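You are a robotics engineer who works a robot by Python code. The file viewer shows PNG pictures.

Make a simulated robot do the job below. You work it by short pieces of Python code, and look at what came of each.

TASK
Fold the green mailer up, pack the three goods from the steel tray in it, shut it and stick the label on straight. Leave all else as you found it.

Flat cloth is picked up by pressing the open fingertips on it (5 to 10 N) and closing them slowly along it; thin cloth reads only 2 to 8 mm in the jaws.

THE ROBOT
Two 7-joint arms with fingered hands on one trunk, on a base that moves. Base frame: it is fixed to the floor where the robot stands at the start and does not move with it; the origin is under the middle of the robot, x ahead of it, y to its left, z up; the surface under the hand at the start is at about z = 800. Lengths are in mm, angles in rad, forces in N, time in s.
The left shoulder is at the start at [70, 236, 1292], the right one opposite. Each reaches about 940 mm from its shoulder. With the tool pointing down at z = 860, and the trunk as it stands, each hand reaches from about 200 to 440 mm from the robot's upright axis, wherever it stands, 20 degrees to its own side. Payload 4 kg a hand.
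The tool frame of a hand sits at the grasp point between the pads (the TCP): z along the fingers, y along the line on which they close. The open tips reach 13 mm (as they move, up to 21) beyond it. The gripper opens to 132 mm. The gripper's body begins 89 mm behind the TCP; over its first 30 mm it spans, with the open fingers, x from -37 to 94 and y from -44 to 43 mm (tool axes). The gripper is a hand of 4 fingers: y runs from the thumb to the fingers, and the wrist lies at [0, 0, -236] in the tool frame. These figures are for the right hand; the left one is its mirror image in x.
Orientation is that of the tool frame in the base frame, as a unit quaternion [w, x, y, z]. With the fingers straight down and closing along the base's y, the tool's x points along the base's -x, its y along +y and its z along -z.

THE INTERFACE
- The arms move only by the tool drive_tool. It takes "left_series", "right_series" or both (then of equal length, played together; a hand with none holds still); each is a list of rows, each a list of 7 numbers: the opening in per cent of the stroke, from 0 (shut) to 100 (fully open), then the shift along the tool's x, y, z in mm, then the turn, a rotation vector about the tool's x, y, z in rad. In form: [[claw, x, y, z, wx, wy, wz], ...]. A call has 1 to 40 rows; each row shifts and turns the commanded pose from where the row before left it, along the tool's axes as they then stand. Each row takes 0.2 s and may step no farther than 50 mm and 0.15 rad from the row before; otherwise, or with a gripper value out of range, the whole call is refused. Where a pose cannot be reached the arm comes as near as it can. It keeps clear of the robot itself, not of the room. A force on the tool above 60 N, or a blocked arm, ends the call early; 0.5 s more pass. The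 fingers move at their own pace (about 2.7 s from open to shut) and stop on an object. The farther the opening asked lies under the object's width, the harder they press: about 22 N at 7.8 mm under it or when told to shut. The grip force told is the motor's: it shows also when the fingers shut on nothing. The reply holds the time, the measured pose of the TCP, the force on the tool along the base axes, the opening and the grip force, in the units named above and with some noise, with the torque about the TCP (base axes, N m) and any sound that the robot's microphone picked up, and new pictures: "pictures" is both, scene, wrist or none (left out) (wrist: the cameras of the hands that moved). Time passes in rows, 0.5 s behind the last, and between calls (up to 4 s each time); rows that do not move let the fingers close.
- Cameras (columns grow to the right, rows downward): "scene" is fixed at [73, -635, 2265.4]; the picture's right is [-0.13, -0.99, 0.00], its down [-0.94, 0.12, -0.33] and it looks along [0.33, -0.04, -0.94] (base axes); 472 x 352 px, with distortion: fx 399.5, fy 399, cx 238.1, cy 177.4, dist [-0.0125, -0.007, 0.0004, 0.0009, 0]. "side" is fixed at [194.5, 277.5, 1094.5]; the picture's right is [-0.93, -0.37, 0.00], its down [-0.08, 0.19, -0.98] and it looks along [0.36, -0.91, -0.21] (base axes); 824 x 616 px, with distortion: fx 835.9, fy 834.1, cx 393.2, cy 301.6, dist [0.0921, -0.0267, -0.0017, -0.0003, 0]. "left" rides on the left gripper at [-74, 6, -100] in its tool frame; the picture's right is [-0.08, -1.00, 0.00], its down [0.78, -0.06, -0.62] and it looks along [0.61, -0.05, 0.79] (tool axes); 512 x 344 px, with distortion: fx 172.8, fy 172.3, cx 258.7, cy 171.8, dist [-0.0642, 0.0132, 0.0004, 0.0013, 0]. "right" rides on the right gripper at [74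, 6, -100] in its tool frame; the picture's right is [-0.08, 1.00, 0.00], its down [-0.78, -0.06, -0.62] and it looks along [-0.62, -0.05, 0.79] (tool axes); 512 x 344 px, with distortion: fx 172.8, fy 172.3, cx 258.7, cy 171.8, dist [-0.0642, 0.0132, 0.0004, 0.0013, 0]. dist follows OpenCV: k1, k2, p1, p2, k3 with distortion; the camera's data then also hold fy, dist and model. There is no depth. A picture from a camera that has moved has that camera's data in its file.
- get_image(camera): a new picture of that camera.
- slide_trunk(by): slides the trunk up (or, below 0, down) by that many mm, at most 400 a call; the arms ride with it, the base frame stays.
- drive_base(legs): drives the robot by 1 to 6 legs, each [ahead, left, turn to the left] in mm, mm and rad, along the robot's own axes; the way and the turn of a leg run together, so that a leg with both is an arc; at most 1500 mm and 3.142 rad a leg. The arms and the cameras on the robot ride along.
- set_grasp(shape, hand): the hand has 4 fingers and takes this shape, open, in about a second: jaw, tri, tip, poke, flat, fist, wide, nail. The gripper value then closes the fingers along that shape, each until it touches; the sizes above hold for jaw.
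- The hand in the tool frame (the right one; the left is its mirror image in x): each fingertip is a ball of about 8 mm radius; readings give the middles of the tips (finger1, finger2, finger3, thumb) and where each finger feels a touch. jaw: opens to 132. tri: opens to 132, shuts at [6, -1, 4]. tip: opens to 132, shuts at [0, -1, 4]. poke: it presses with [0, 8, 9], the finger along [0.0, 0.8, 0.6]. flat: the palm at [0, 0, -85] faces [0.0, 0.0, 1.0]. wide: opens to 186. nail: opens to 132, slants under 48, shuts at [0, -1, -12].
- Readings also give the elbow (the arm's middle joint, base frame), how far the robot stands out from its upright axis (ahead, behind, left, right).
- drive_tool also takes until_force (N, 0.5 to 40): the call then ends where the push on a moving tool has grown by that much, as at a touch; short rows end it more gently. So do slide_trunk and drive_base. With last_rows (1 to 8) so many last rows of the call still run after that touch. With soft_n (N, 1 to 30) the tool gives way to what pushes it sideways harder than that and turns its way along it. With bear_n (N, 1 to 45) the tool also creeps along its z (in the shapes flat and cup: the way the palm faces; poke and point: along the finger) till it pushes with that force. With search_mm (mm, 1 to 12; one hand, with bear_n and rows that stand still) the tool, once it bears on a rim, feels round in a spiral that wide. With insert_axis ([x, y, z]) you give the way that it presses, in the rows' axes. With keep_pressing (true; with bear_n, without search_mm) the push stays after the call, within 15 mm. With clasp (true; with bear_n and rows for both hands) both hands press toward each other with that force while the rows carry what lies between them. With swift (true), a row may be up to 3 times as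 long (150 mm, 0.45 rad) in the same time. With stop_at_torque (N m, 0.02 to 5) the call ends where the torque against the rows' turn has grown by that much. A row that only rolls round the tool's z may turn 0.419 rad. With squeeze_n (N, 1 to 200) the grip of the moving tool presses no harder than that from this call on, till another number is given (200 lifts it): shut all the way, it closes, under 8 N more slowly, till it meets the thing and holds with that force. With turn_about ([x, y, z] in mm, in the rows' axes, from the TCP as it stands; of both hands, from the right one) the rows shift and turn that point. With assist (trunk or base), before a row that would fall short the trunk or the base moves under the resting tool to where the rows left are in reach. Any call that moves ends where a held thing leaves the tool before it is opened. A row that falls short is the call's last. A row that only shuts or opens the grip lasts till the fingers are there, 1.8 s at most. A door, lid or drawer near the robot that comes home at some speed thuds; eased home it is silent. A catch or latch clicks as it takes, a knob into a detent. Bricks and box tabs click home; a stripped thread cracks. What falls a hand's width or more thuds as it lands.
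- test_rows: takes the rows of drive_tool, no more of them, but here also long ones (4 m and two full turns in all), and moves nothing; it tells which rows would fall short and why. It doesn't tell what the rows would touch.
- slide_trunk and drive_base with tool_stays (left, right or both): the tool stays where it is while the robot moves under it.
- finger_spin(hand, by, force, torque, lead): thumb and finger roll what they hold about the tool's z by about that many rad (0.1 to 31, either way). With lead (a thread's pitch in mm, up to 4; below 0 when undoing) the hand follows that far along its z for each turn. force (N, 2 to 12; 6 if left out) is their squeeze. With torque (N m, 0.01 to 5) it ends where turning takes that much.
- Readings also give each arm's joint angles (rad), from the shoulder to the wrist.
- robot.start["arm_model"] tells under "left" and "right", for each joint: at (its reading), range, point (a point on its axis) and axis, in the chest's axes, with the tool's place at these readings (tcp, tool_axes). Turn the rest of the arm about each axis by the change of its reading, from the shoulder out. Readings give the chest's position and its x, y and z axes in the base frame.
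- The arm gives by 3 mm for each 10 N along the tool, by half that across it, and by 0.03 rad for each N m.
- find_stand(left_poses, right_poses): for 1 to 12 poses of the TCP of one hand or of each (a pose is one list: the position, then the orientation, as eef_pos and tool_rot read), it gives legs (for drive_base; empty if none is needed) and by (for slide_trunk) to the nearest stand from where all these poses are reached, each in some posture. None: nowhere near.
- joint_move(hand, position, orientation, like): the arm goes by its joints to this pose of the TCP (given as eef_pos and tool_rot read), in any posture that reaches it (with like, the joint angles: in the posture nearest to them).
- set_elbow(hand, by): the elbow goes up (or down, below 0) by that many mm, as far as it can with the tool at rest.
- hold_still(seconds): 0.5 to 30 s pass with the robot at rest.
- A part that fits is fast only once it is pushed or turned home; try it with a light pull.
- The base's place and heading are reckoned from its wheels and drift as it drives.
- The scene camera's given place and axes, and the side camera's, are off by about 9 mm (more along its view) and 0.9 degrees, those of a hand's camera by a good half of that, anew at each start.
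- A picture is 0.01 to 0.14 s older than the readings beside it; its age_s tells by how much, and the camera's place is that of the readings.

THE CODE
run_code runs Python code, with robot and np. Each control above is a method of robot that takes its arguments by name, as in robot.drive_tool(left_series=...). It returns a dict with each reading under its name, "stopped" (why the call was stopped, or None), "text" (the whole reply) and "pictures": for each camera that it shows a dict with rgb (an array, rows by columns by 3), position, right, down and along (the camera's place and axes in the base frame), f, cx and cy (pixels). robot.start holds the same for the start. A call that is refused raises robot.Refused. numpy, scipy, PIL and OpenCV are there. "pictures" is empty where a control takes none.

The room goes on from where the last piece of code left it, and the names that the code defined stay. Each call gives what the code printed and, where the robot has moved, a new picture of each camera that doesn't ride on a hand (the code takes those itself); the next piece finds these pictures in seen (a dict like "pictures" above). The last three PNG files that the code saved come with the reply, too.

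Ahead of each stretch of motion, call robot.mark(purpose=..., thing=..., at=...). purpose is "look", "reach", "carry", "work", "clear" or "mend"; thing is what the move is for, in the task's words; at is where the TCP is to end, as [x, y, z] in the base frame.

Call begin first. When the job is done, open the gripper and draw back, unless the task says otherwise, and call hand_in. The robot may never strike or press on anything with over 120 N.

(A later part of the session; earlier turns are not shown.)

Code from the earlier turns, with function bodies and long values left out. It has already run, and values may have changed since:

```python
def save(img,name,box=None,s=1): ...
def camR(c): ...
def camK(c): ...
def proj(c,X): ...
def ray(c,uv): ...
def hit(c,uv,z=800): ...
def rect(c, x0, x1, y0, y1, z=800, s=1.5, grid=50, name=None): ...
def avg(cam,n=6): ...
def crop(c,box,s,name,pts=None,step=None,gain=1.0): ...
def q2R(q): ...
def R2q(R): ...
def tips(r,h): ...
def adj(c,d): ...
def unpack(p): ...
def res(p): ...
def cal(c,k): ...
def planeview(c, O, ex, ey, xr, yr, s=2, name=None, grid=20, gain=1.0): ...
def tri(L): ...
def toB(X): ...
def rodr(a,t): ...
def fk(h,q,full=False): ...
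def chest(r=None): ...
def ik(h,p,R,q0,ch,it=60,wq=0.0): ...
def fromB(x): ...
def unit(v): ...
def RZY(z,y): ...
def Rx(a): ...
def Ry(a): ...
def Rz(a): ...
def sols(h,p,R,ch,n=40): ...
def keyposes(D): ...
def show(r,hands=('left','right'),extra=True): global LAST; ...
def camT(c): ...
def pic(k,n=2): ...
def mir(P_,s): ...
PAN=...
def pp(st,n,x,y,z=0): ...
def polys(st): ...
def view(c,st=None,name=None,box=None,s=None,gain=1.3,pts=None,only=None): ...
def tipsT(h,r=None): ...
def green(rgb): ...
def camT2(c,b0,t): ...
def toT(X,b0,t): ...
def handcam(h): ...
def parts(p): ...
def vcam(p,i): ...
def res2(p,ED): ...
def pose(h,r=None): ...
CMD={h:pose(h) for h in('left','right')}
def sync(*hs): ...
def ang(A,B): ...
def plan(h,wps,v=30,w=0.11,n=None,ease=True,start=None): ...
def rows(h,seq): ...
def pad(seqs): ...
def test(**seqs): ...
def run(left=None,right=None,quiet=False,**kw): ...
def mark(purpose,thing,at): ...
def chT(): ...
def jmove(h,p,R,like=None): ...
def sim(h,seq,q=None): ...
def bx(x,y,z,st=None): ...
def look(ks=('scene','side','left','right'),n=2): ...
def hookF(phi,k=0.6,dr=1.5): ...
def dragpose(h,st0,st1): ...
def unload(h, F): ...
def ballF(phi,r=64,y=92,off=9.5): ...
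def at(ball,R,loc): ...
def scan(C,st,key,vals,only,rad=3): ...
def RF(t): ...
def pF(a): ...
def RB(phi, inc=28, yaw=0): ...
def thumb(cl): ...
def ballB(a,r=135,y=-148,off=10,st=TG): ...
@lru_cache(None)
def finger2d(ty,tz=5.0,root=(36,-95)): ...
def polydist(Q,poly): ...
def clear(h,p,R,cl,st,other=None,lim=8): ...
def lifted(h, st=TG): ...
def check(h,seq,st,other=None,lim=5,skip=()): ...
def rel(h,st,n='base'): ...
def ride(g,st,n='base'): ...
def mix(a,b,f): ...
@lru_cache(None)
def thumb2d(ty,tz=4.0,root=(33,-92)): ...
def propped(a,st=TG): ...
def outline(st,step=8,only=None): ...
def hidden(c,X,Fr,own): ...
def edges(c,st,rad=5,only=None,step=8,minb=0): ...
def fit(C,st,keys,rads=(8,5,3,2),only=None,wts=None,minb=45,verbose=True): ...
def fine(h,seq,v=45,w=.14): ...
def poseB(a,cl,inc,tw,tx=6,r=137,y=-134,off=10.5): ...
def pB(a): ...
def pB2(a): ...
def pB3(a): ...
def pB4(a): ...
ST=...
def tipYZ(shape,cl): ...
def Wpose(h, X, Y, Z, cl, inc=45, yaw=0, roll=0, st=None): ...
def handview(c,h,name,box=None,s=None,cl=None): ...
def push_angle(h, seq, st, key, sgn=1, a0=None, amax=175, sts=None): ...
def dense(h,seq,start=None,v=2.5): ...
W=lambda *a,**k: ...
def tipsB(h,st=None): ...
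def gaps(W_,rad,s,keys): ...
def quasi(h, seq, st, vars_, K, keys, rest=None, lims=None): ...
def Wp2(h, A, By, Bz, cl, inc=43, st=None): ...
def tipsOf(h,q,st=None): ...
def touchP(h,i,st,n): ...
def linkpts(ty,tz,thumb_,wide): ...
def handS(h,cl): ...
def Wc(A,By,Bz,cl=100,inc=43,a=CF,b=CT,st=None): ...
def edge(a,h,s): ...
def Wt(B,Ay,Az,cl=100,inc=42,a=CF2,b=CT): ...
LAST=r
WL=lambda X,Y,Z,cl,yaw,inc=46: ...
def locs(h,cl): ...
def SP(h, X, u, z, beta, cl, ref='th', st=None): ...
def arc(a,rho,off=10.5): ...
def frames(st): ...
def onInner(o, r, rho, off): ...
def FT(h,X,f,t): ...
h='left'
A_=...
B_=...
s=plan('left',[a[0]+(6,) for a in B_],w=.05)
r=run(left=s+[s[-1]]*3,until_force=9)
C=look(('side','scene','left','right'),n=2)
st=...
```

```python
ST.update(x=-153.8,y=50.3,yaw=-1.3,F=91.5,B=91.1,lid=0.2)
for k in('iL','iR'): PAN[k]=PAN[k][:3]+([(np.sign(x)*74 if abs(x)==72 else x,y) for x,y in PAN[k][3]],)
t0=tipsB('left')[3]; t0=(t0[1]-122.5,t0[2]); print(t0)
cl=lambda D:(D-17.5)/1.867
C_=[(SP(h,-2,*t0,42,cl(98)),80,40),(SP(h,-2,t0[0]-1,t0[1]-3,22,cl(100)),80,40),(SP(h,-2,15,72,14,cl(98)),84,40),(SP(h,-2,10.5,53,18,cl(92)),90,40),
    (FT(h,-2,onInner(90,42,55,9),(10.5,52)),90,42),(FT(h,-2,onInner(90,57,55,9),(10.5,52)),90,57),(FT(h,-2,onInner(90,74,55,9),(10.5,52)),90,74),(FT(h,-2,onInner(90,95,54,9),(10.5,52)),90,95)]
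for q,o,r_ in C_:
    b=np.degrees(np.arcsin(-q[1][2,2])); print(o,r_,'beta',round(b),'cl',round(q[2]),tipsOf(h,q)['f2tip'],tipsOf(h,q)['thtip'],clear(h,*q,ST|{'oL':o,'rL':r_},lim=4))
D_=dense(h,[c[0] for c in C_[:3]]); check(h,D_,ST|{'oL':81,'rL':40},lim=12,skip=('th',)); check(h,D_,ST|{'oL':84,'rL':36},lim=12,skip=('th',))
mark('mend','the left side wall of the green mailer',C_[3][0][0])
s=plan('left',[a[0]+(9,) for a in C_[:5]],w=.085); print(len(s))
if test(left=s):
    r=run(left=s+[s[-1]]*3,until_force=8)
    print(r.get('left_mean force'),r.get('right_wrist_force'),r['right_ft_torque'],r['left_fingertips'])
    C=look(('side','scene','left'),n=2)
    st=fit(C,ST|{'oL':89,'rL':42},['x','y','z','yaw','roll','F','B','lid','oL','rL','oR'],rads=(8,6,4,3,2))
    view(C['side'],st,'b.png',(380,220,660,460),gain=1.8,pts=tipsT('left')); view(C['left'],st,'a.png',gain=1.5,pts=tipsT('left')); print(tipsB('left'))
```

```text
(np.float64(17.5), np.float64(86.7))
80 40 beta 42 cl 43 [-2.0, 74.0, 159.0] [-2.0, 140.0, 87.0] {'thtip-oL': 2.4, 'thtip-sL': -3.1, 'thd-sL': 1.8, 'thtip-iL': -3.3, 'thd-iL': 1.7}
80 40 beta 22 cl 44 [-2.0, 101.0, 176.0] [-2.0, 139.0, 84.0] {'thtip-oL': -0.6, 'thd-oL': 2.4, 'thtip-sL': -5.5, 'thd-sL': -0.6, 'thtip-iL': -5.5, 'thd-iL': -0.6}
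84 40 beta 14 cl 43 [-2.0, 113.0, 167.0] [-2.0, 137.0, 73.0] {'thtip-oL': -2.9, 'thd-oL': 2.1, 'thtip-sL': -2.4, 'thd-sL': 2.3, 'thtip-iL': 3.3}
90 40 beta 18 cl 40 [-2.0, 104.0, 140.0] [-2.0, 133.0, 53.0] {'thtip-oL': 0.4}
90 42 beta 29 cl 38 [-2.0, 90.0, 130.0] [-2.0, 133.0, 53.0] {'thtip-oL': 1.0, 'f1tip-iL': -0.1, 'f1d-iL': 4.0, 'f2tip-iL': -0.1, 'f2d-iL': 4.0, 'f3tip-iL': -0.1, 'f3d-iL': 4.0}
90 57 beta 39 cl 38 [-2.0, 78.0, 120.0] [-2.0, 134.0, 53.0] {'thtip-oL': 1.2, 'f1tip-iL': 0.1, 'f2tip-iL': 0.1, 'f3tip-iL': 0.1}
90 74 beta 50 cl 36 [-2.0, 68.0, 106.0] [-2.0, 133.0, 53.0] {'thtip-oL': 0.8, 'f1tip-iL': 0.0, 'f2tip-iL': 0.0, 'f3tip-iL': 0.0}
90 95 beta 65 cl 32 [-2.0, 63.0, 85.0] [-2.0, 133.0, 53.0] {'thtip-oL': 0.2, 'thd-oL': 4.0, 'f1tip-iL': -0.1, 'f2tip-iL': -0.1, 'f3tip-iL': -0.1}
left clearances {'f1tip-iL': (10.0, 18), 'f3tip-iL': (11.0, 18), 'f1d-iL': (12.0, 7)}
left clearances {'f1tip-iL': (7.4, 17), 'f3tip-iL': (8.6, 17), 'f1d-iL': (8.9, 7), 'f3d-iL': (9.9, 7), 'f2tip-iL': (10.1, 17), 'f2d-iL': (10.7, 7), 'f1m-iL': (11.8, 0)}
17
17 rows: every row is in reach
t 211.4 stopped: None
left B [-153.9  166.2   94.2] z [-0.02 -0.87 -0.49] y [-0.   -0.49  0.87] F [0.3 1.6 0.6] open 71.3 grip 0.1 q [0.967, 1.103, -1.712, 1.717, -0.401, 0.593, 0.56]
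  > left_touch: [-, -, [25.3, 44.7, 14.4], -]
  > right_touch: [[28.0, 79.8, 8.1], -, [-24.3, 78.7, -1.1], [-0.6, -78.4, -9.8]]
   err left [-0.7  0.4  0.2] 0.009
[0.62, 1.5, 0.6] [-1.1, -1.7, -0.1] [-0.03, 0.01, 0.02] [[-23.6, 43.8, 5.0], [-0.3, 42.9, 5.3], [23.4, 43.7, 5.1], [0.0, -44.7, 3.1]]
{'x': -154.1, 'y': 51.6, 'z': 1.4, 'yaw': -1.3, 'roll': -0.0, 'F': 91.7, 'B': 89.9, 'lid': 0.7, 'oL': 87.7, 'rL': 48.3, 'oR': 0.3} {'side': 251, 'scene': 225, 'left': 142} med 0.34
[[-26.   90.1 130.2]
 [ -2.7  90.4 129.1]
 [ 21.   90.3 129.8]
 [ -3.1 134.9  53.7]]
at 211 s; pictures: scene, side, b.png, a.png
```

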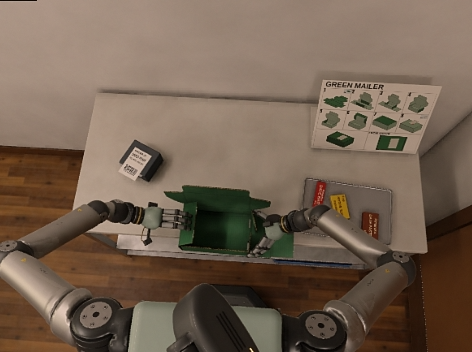

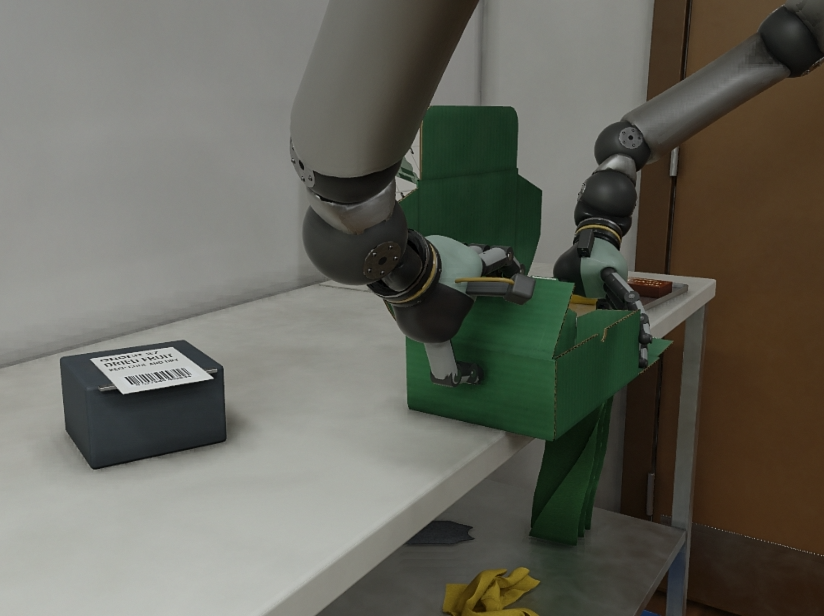

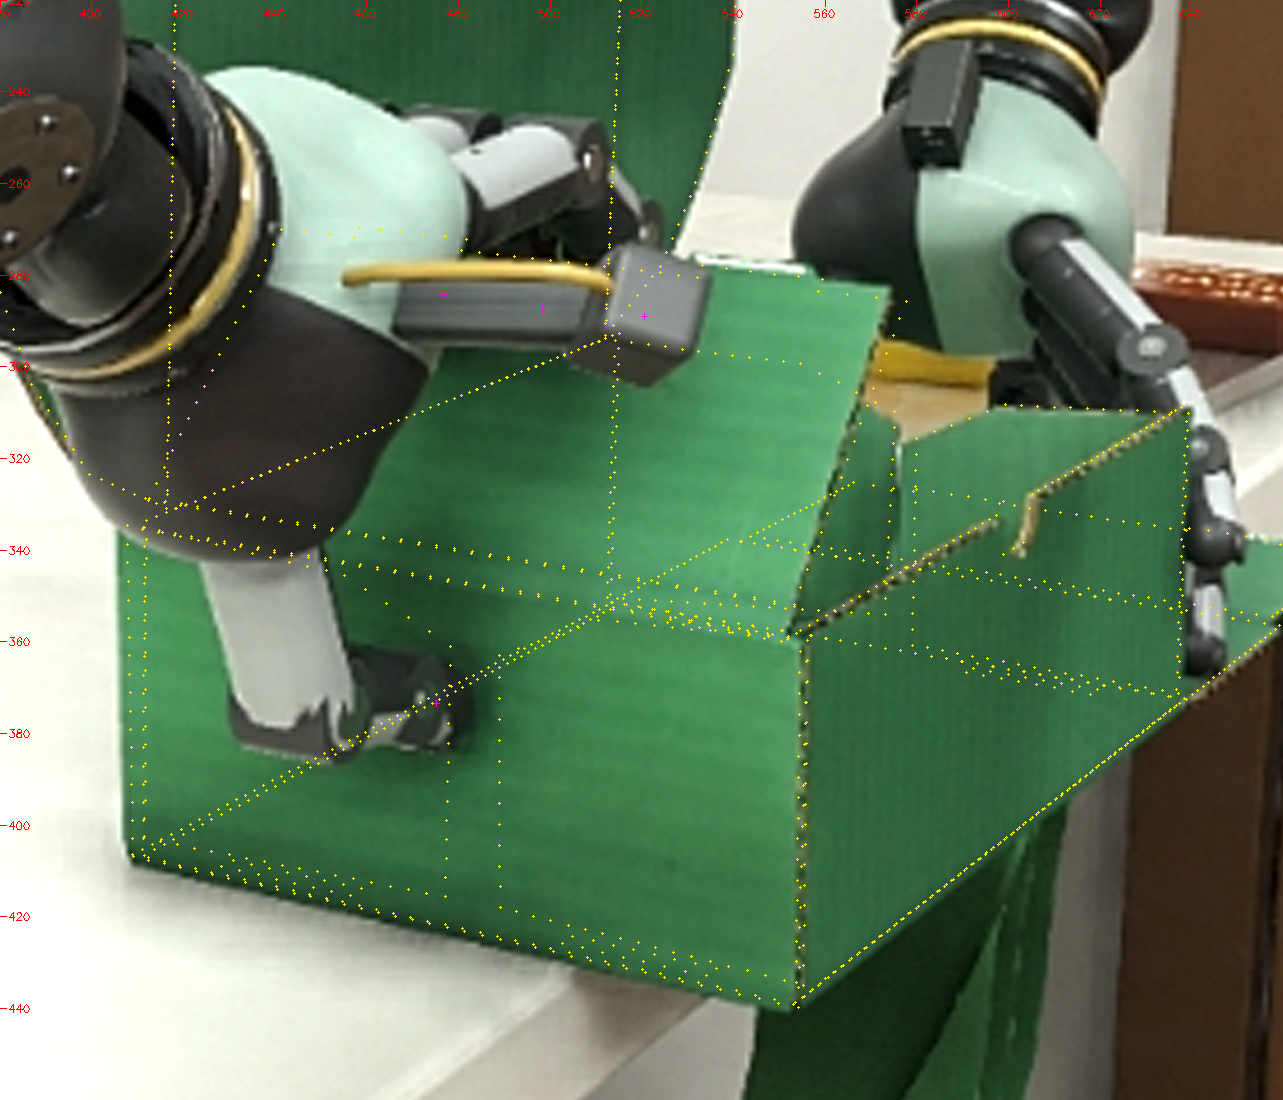

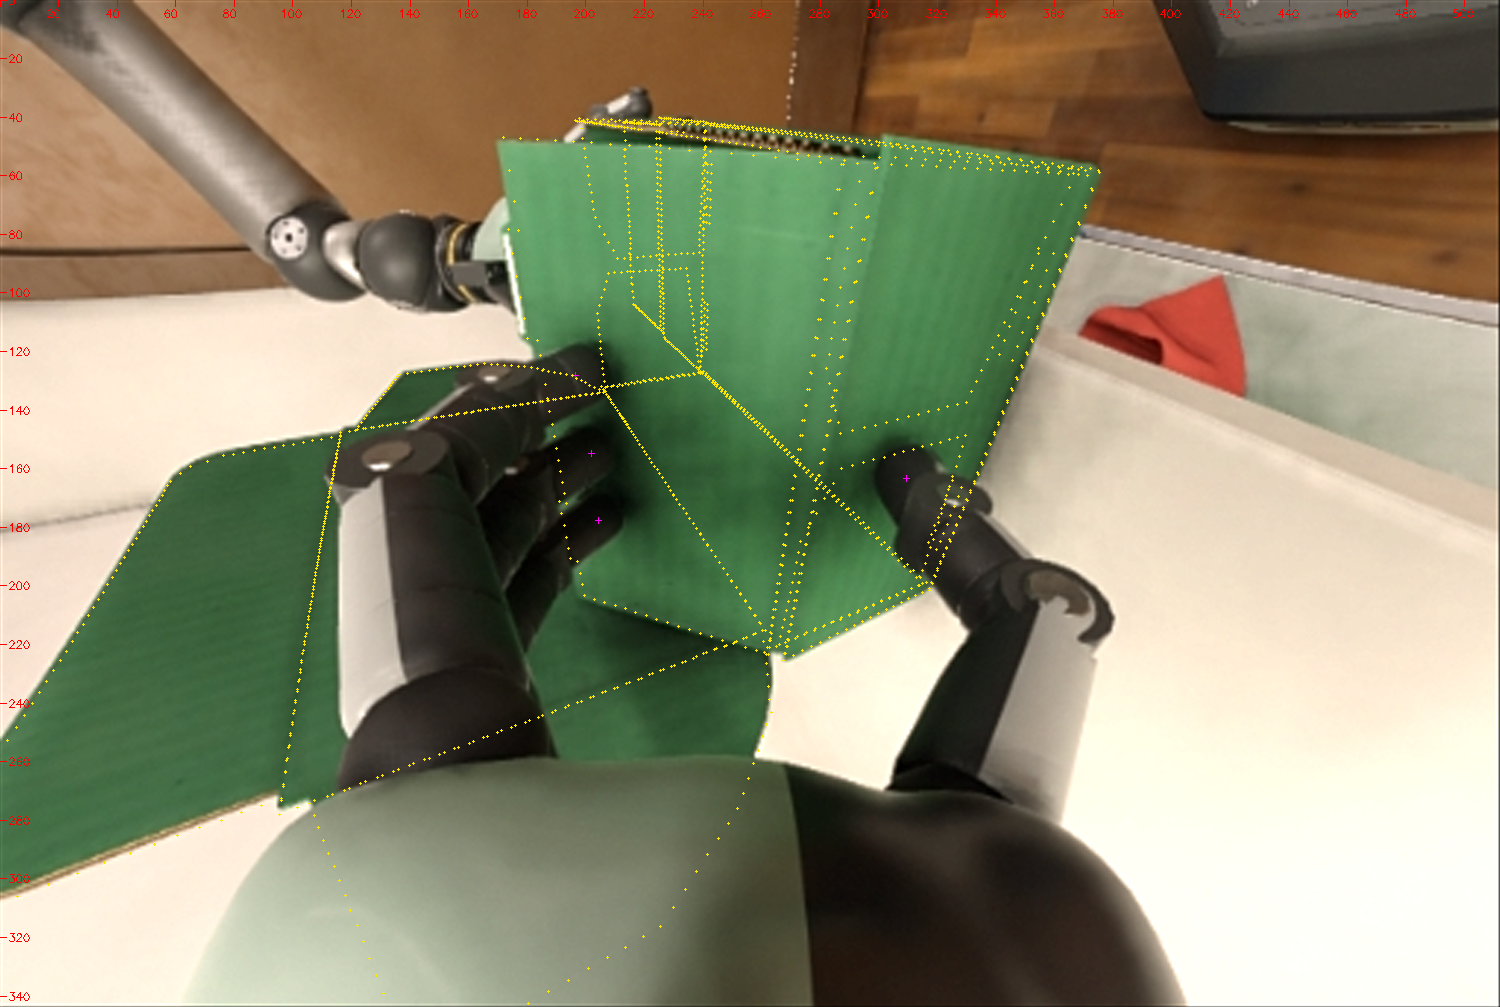

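```python
D_=[(FT(h,-2,onInner(90,r_,rho,9),(9.5,tz)),90,r_) for r_,rho,tz in((58,55,52),(75,55,52),(95,54,52),(110,53,51),(122,52,49))]
mark('work','the left side wall of the green mailer',A_[-1][0][0])
s=plan('left',[a[0]+(6,) for a in D_],w=.055); print(len(s),[round(a[0][2]) for a in D_])
if test(left=s):
    r=run(left=s+[s[-1]]*4,until_force=9)
    print(r.get('left_mean force'),r.get('right_wrist_force'),r['right_ft_torque'],r['left_fingertips'])
    C=look(('side','scene','left','right'),n=2)
    st=fit({k:C[k] for k in('side','scene','left')},ST|{'oL':89,'rL':120},['x','y','z','yaw','roll','F','B','lid','oL','rL','oR'],rads=(8,6,4,3,2))
    view(C['side'],None,'b.png',(380,220,660,460),gain=1.8,pts=tipsT('left')); view(C['left'],st,'a.png',gain=1.5,pts=tipsT('left')); print(tipsB('left'))
```

```text
20 [37, 35, 32, 29, 26]
20 rows: every row is in reach
t 215.0 stopped: stopped in row 15 (left hand): the force on the tool changed by as much as was asked; the commanded pose now lies on the row's line, as far along as the tool got
left B [-154.   151.2   75.3] z [-0.01 -0.4  -0.92] y [-0.02 -0.92  0.4 ] F [1.2 0.1 0.5] open 56.1 grip 0.0 q [1.199, 0.918, -1.735, 1.965, -0.876, -0.129, 0.88]
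  > left_touch: [[-20.8, 36.0, 13.7], -, [25.4, 37.8, 14.1], -]
  > right_touch: [[27.7, 79.1, 8.1], [-4.7, 68.9, 10.7], [-24.6, 79.6, -0.9], [-1.1, -78.5, -9.9]]
  > stopped in row 15 (left hand): the force on the tool changed by as much as was asked; the commanded pose now lies on the row's line, as far along as the tool got
   err left [-0.5  1.  15.8] 0.247
None [-0.5, 0.1, 1.8] [0.02, 0.03, -0.03] [[-23.4, 36.6, 5.1], [0.5, 36.6, 4.8], [22.2, 36.2, 5.4], [0.2, -38.0, 2.9]]
{'x': -153.3, 'y': 50.7, 'z': 0.4, 'yaw': -1.1, 'roll': -0.0, 'F': 91.4, 'B': 90.7, 'lid': -0.5, 'oL': 90.3, 'rL': 95.5, 'oR': 0.5} {'side': 231, 'scene': 234, 'left': 105} med 0.3
[[-25.7  65.2  85.5]
 [ -1.8  65.5  85.7]
 [ 19.9  65.7  84.9]
 [ -2.5 134.5  57.3]]
at 215 s; pictures: scene, side, b.png, a.png
```

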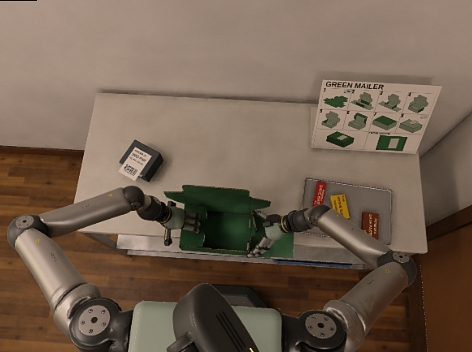

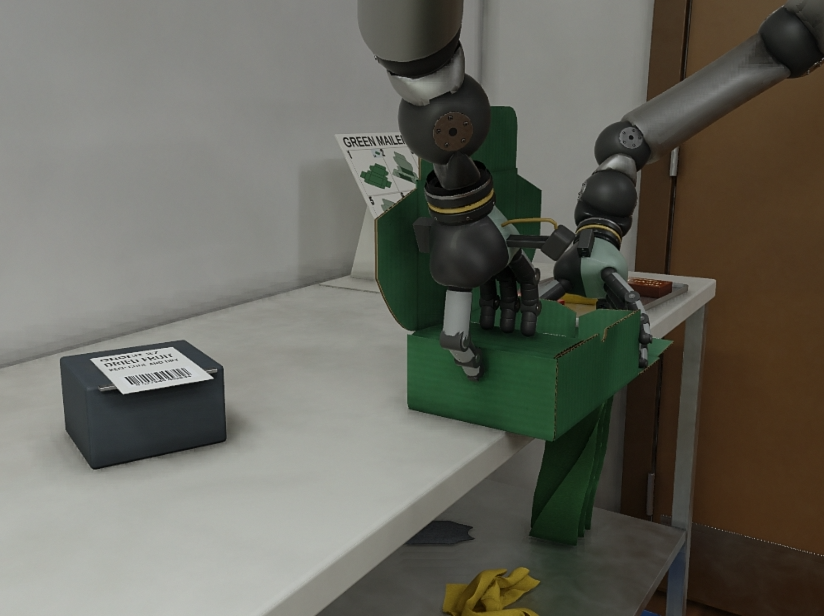

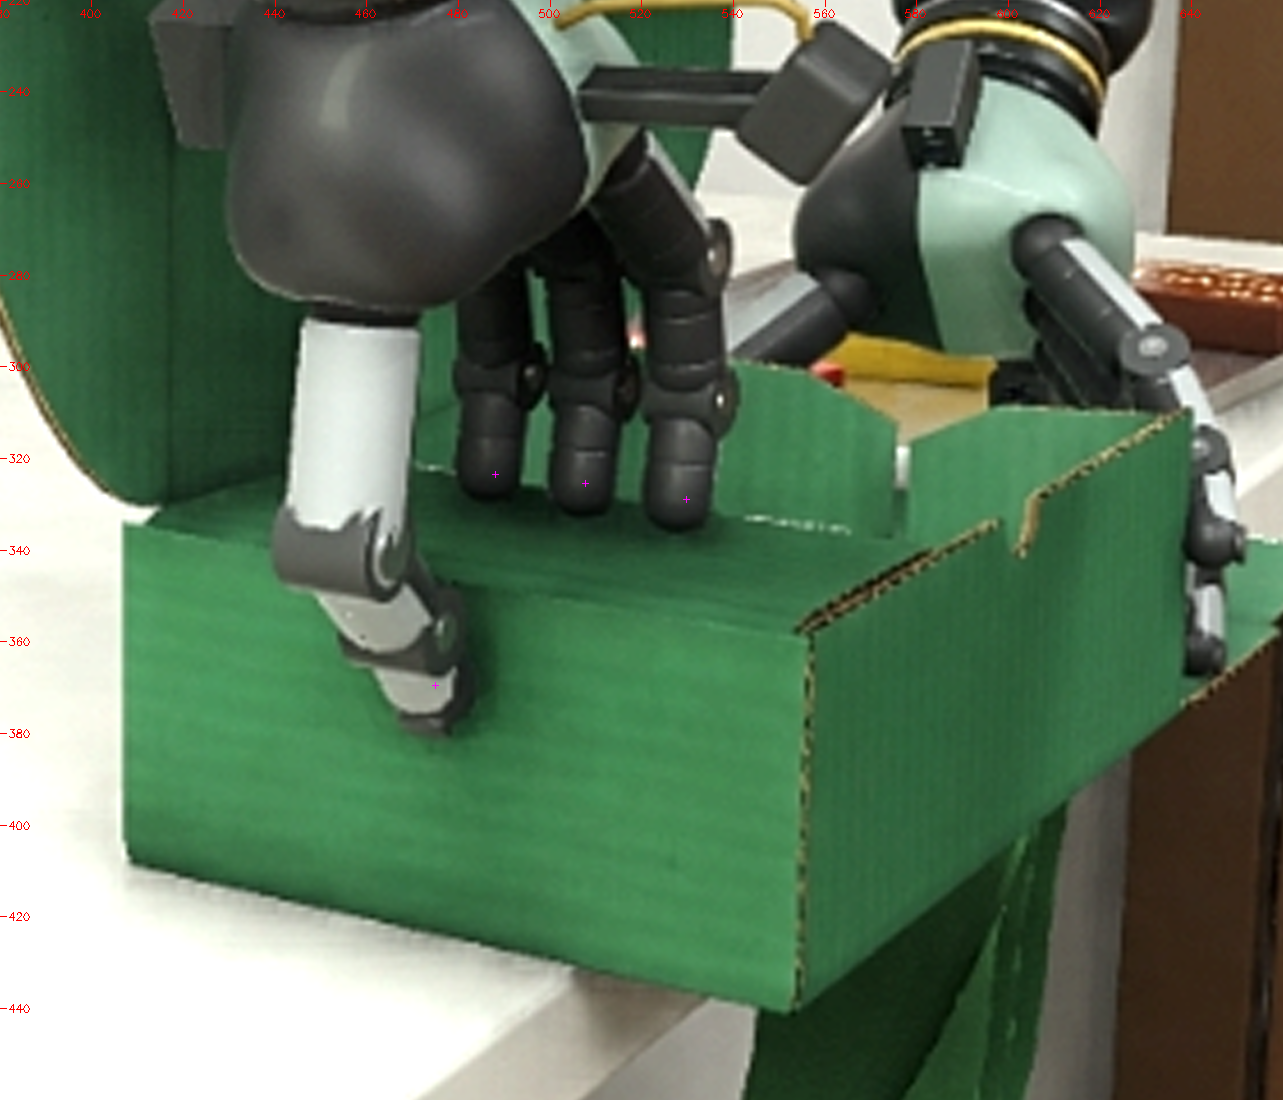

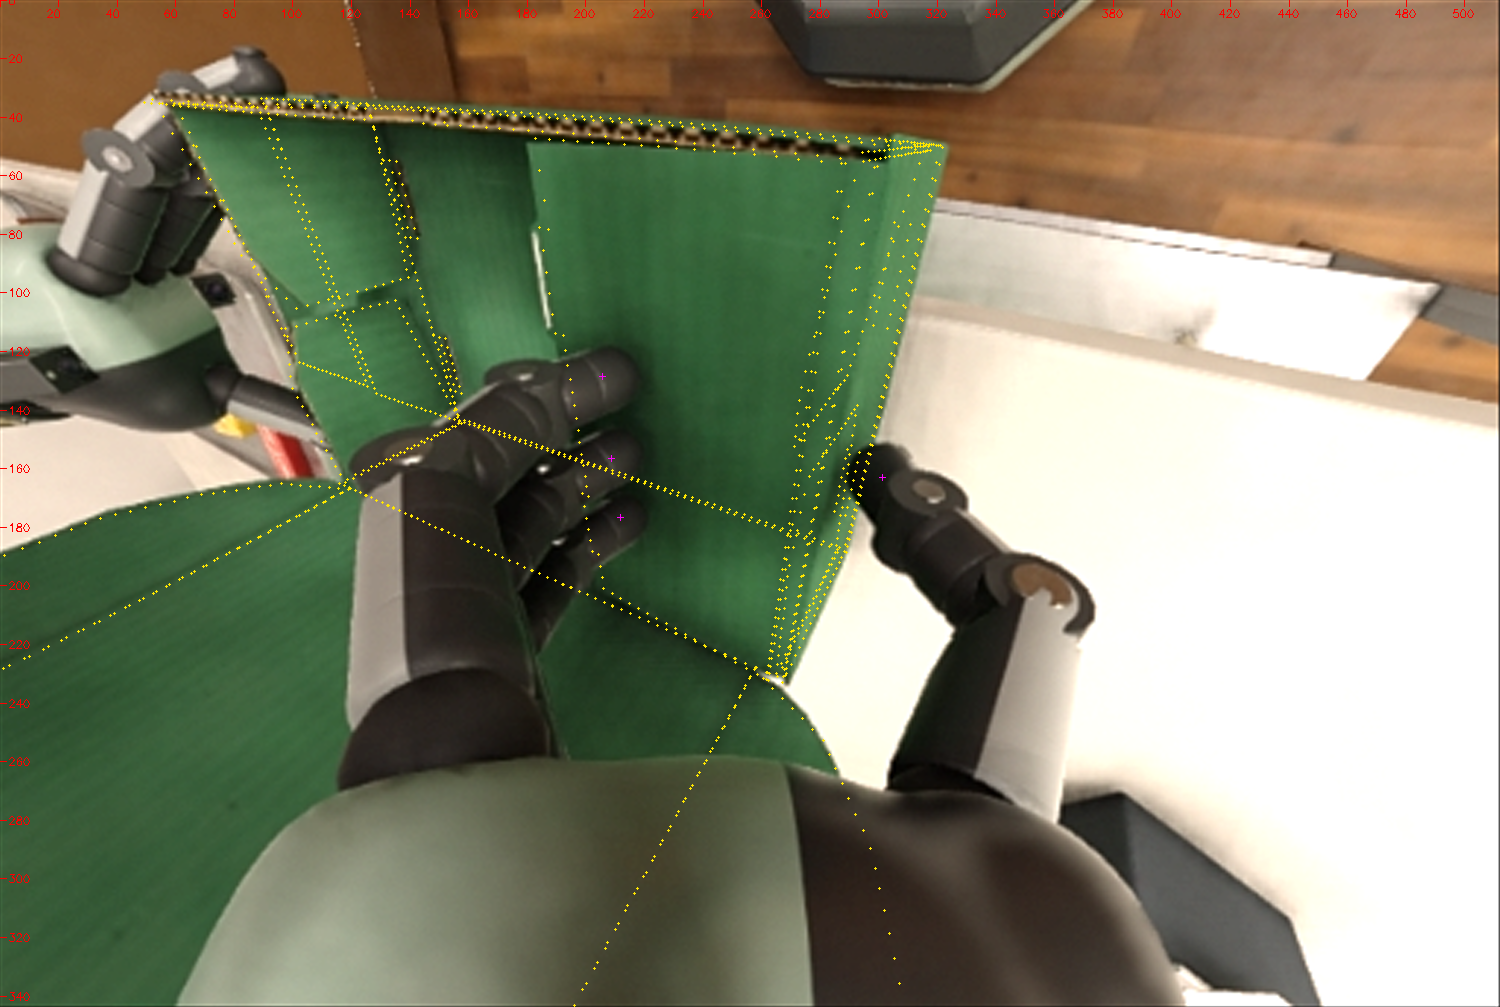

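```python
C=look(('side','scene','left','right'),n=5)
view(C['side'],None,'a.png',(530,322,610,377),gain=2.4); view(C['left'],None,'b.png',(170,25,330,85),gain=1.8); view(C['side'],None,'c.png',(395,305,465,355),gain=2.4)
```

```text
at 215 s; pictures: a.png, b.png, c.png
```

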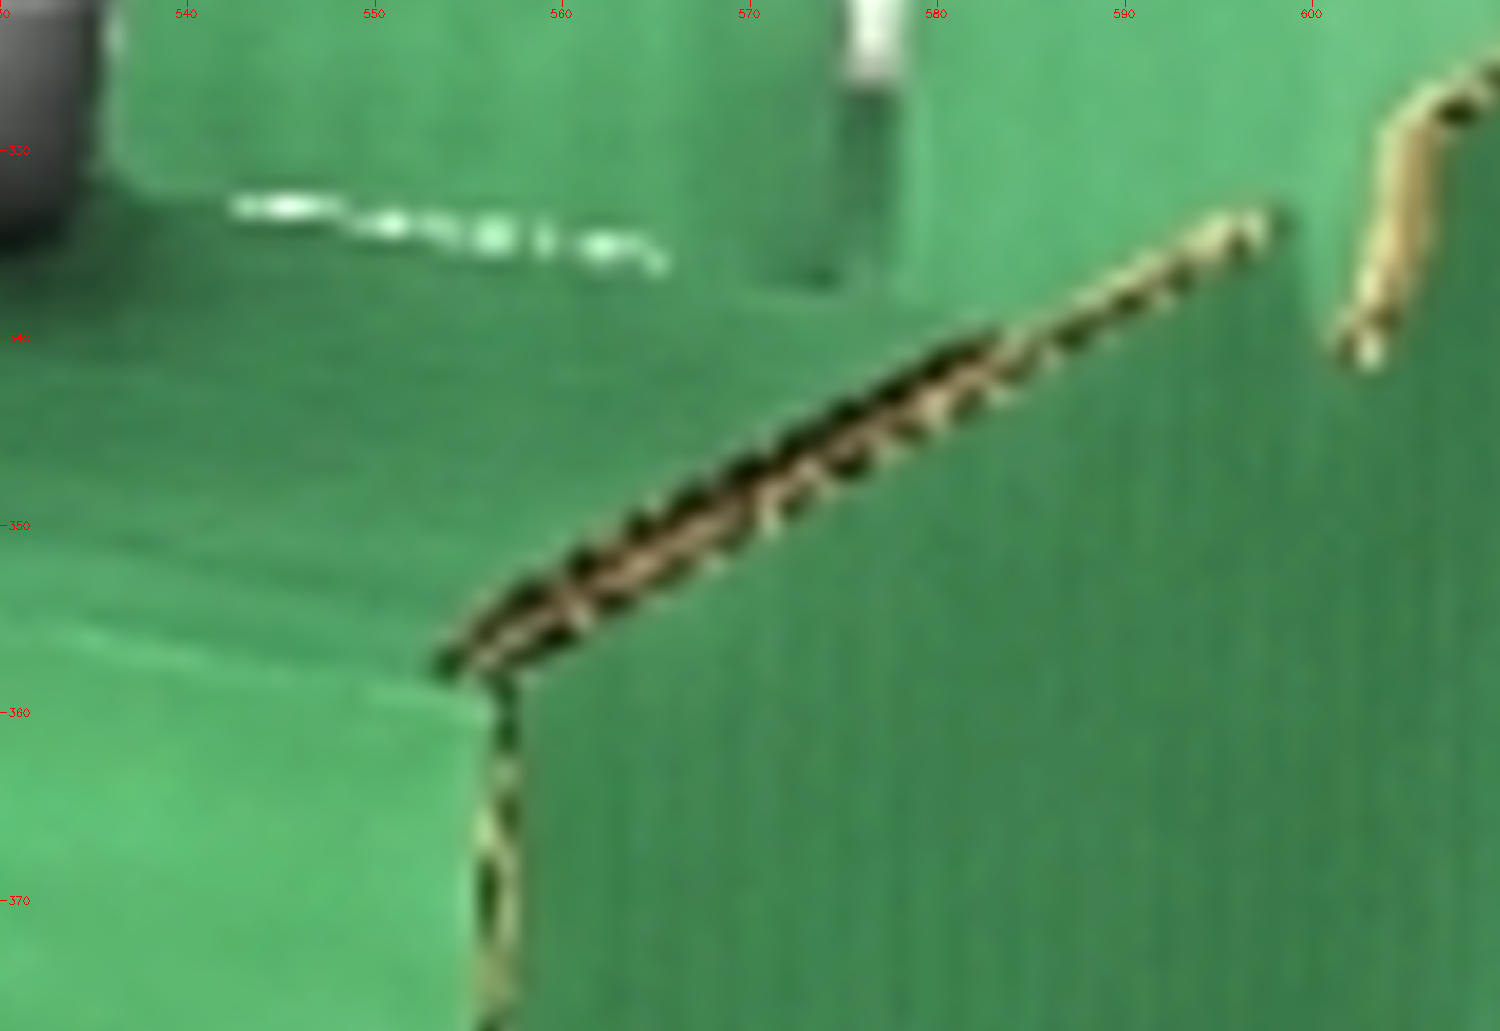

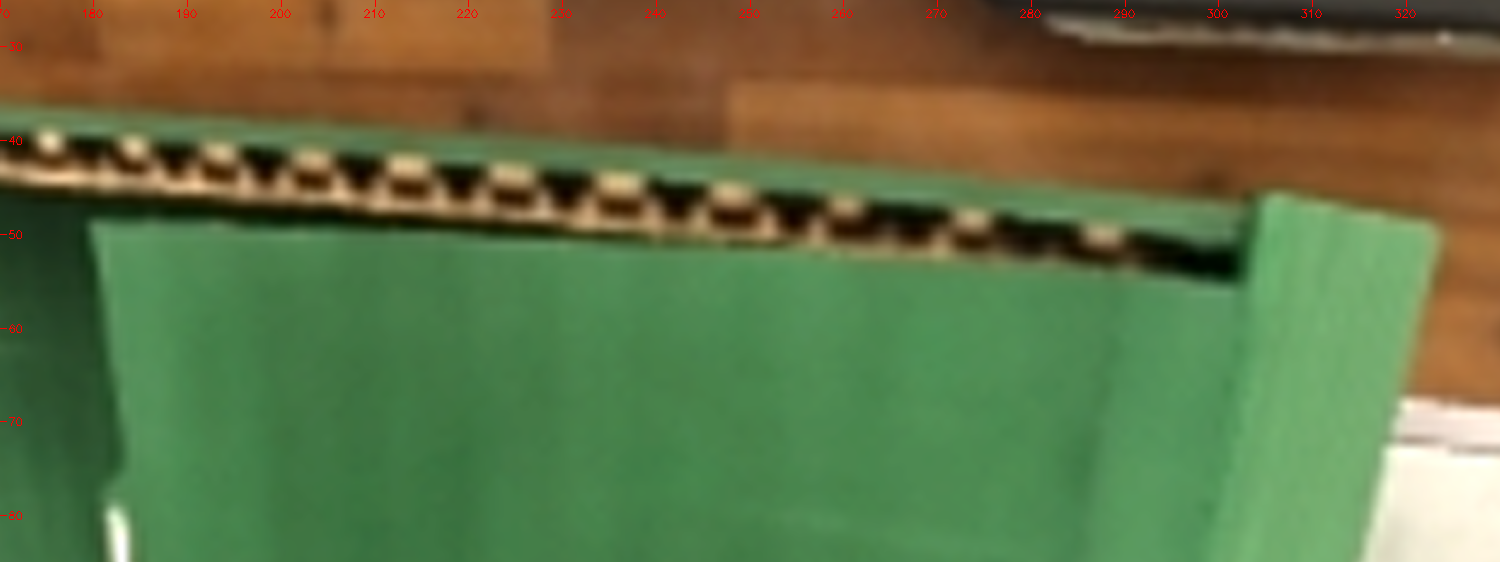

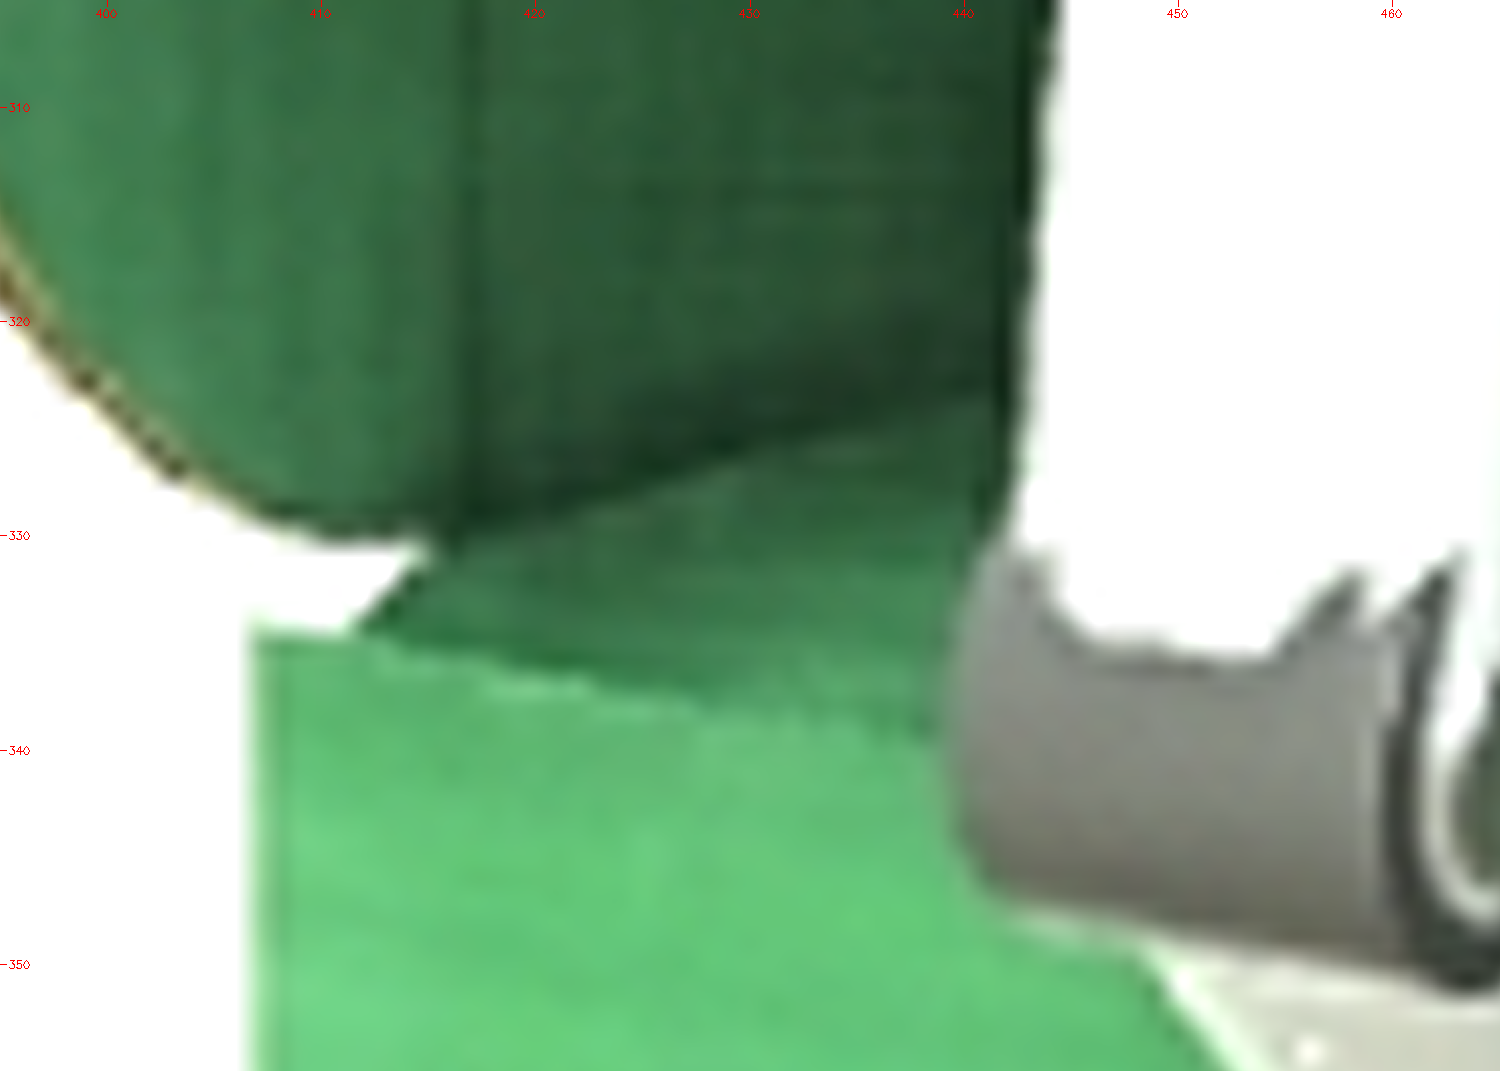

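```python
pr,Rr=CMD['right']
r=run(right=[(pr+[0,1,0],Rr,87)]*5)
print(r['right_fingertips'],r['left_wrist_force'])
C=look(('side','scene','left','right'),n=3)
st=fit({k:C[k] for k in('side','scene','left')},ST|{'oL':90,'rL':95,'F':88,'B':87},['x','y','z','yaw','roll','F','B','lid','oL','rL','oR'],rads=(8,6,4,3,2))
view(C['side'],None,'a.png',(380,220,660,460),gain=1.8); view(C['left'],None,'b.png',(170,25,330,85),gain=1.8); view(C['right'],None,'c.png',(100,60,420,300),gain=2)
```

```text
t 218.1 stopped: None
right B [-155.4  -75.7   21.9] z [-0.11  0.73 -0.67] y [-0.99 -0.12  0.04] F [ 0.   0.1 -0.1] open 161.4 grip 0.0 q [0.841, 0.862, -1.532, 1.628, -0.67, 0.278, -1.08]
  > left_touch: [-, [1.3, 35.3, 15.3], [24.5, 36.5, 14.4], -]
   err right [ 1.5 -6.3  4. ] 0.02
[[22.6, 89.1, -4.9], [0.2, 88.2, -3.8], [-23.3, 88.9, -3.9], [-0.2, -91.2, -6.3]] [-1.3, 1.3, 3.6]
{'x': -152.9, 'y': 49.6, 'z': 0.1, 'yaw': -1.1, 'roll': -0.0, 'F': 91.6, 'B': 90.5, 'lid': -0.4, 'oL': 90.4, 'rL': 94.4, 'oR': 0.6} {'side': 222, 'scene': 234, 'left': 94} med 0.28
at 218 s; pictures: scene, side, a.png, b.png, c.png
```

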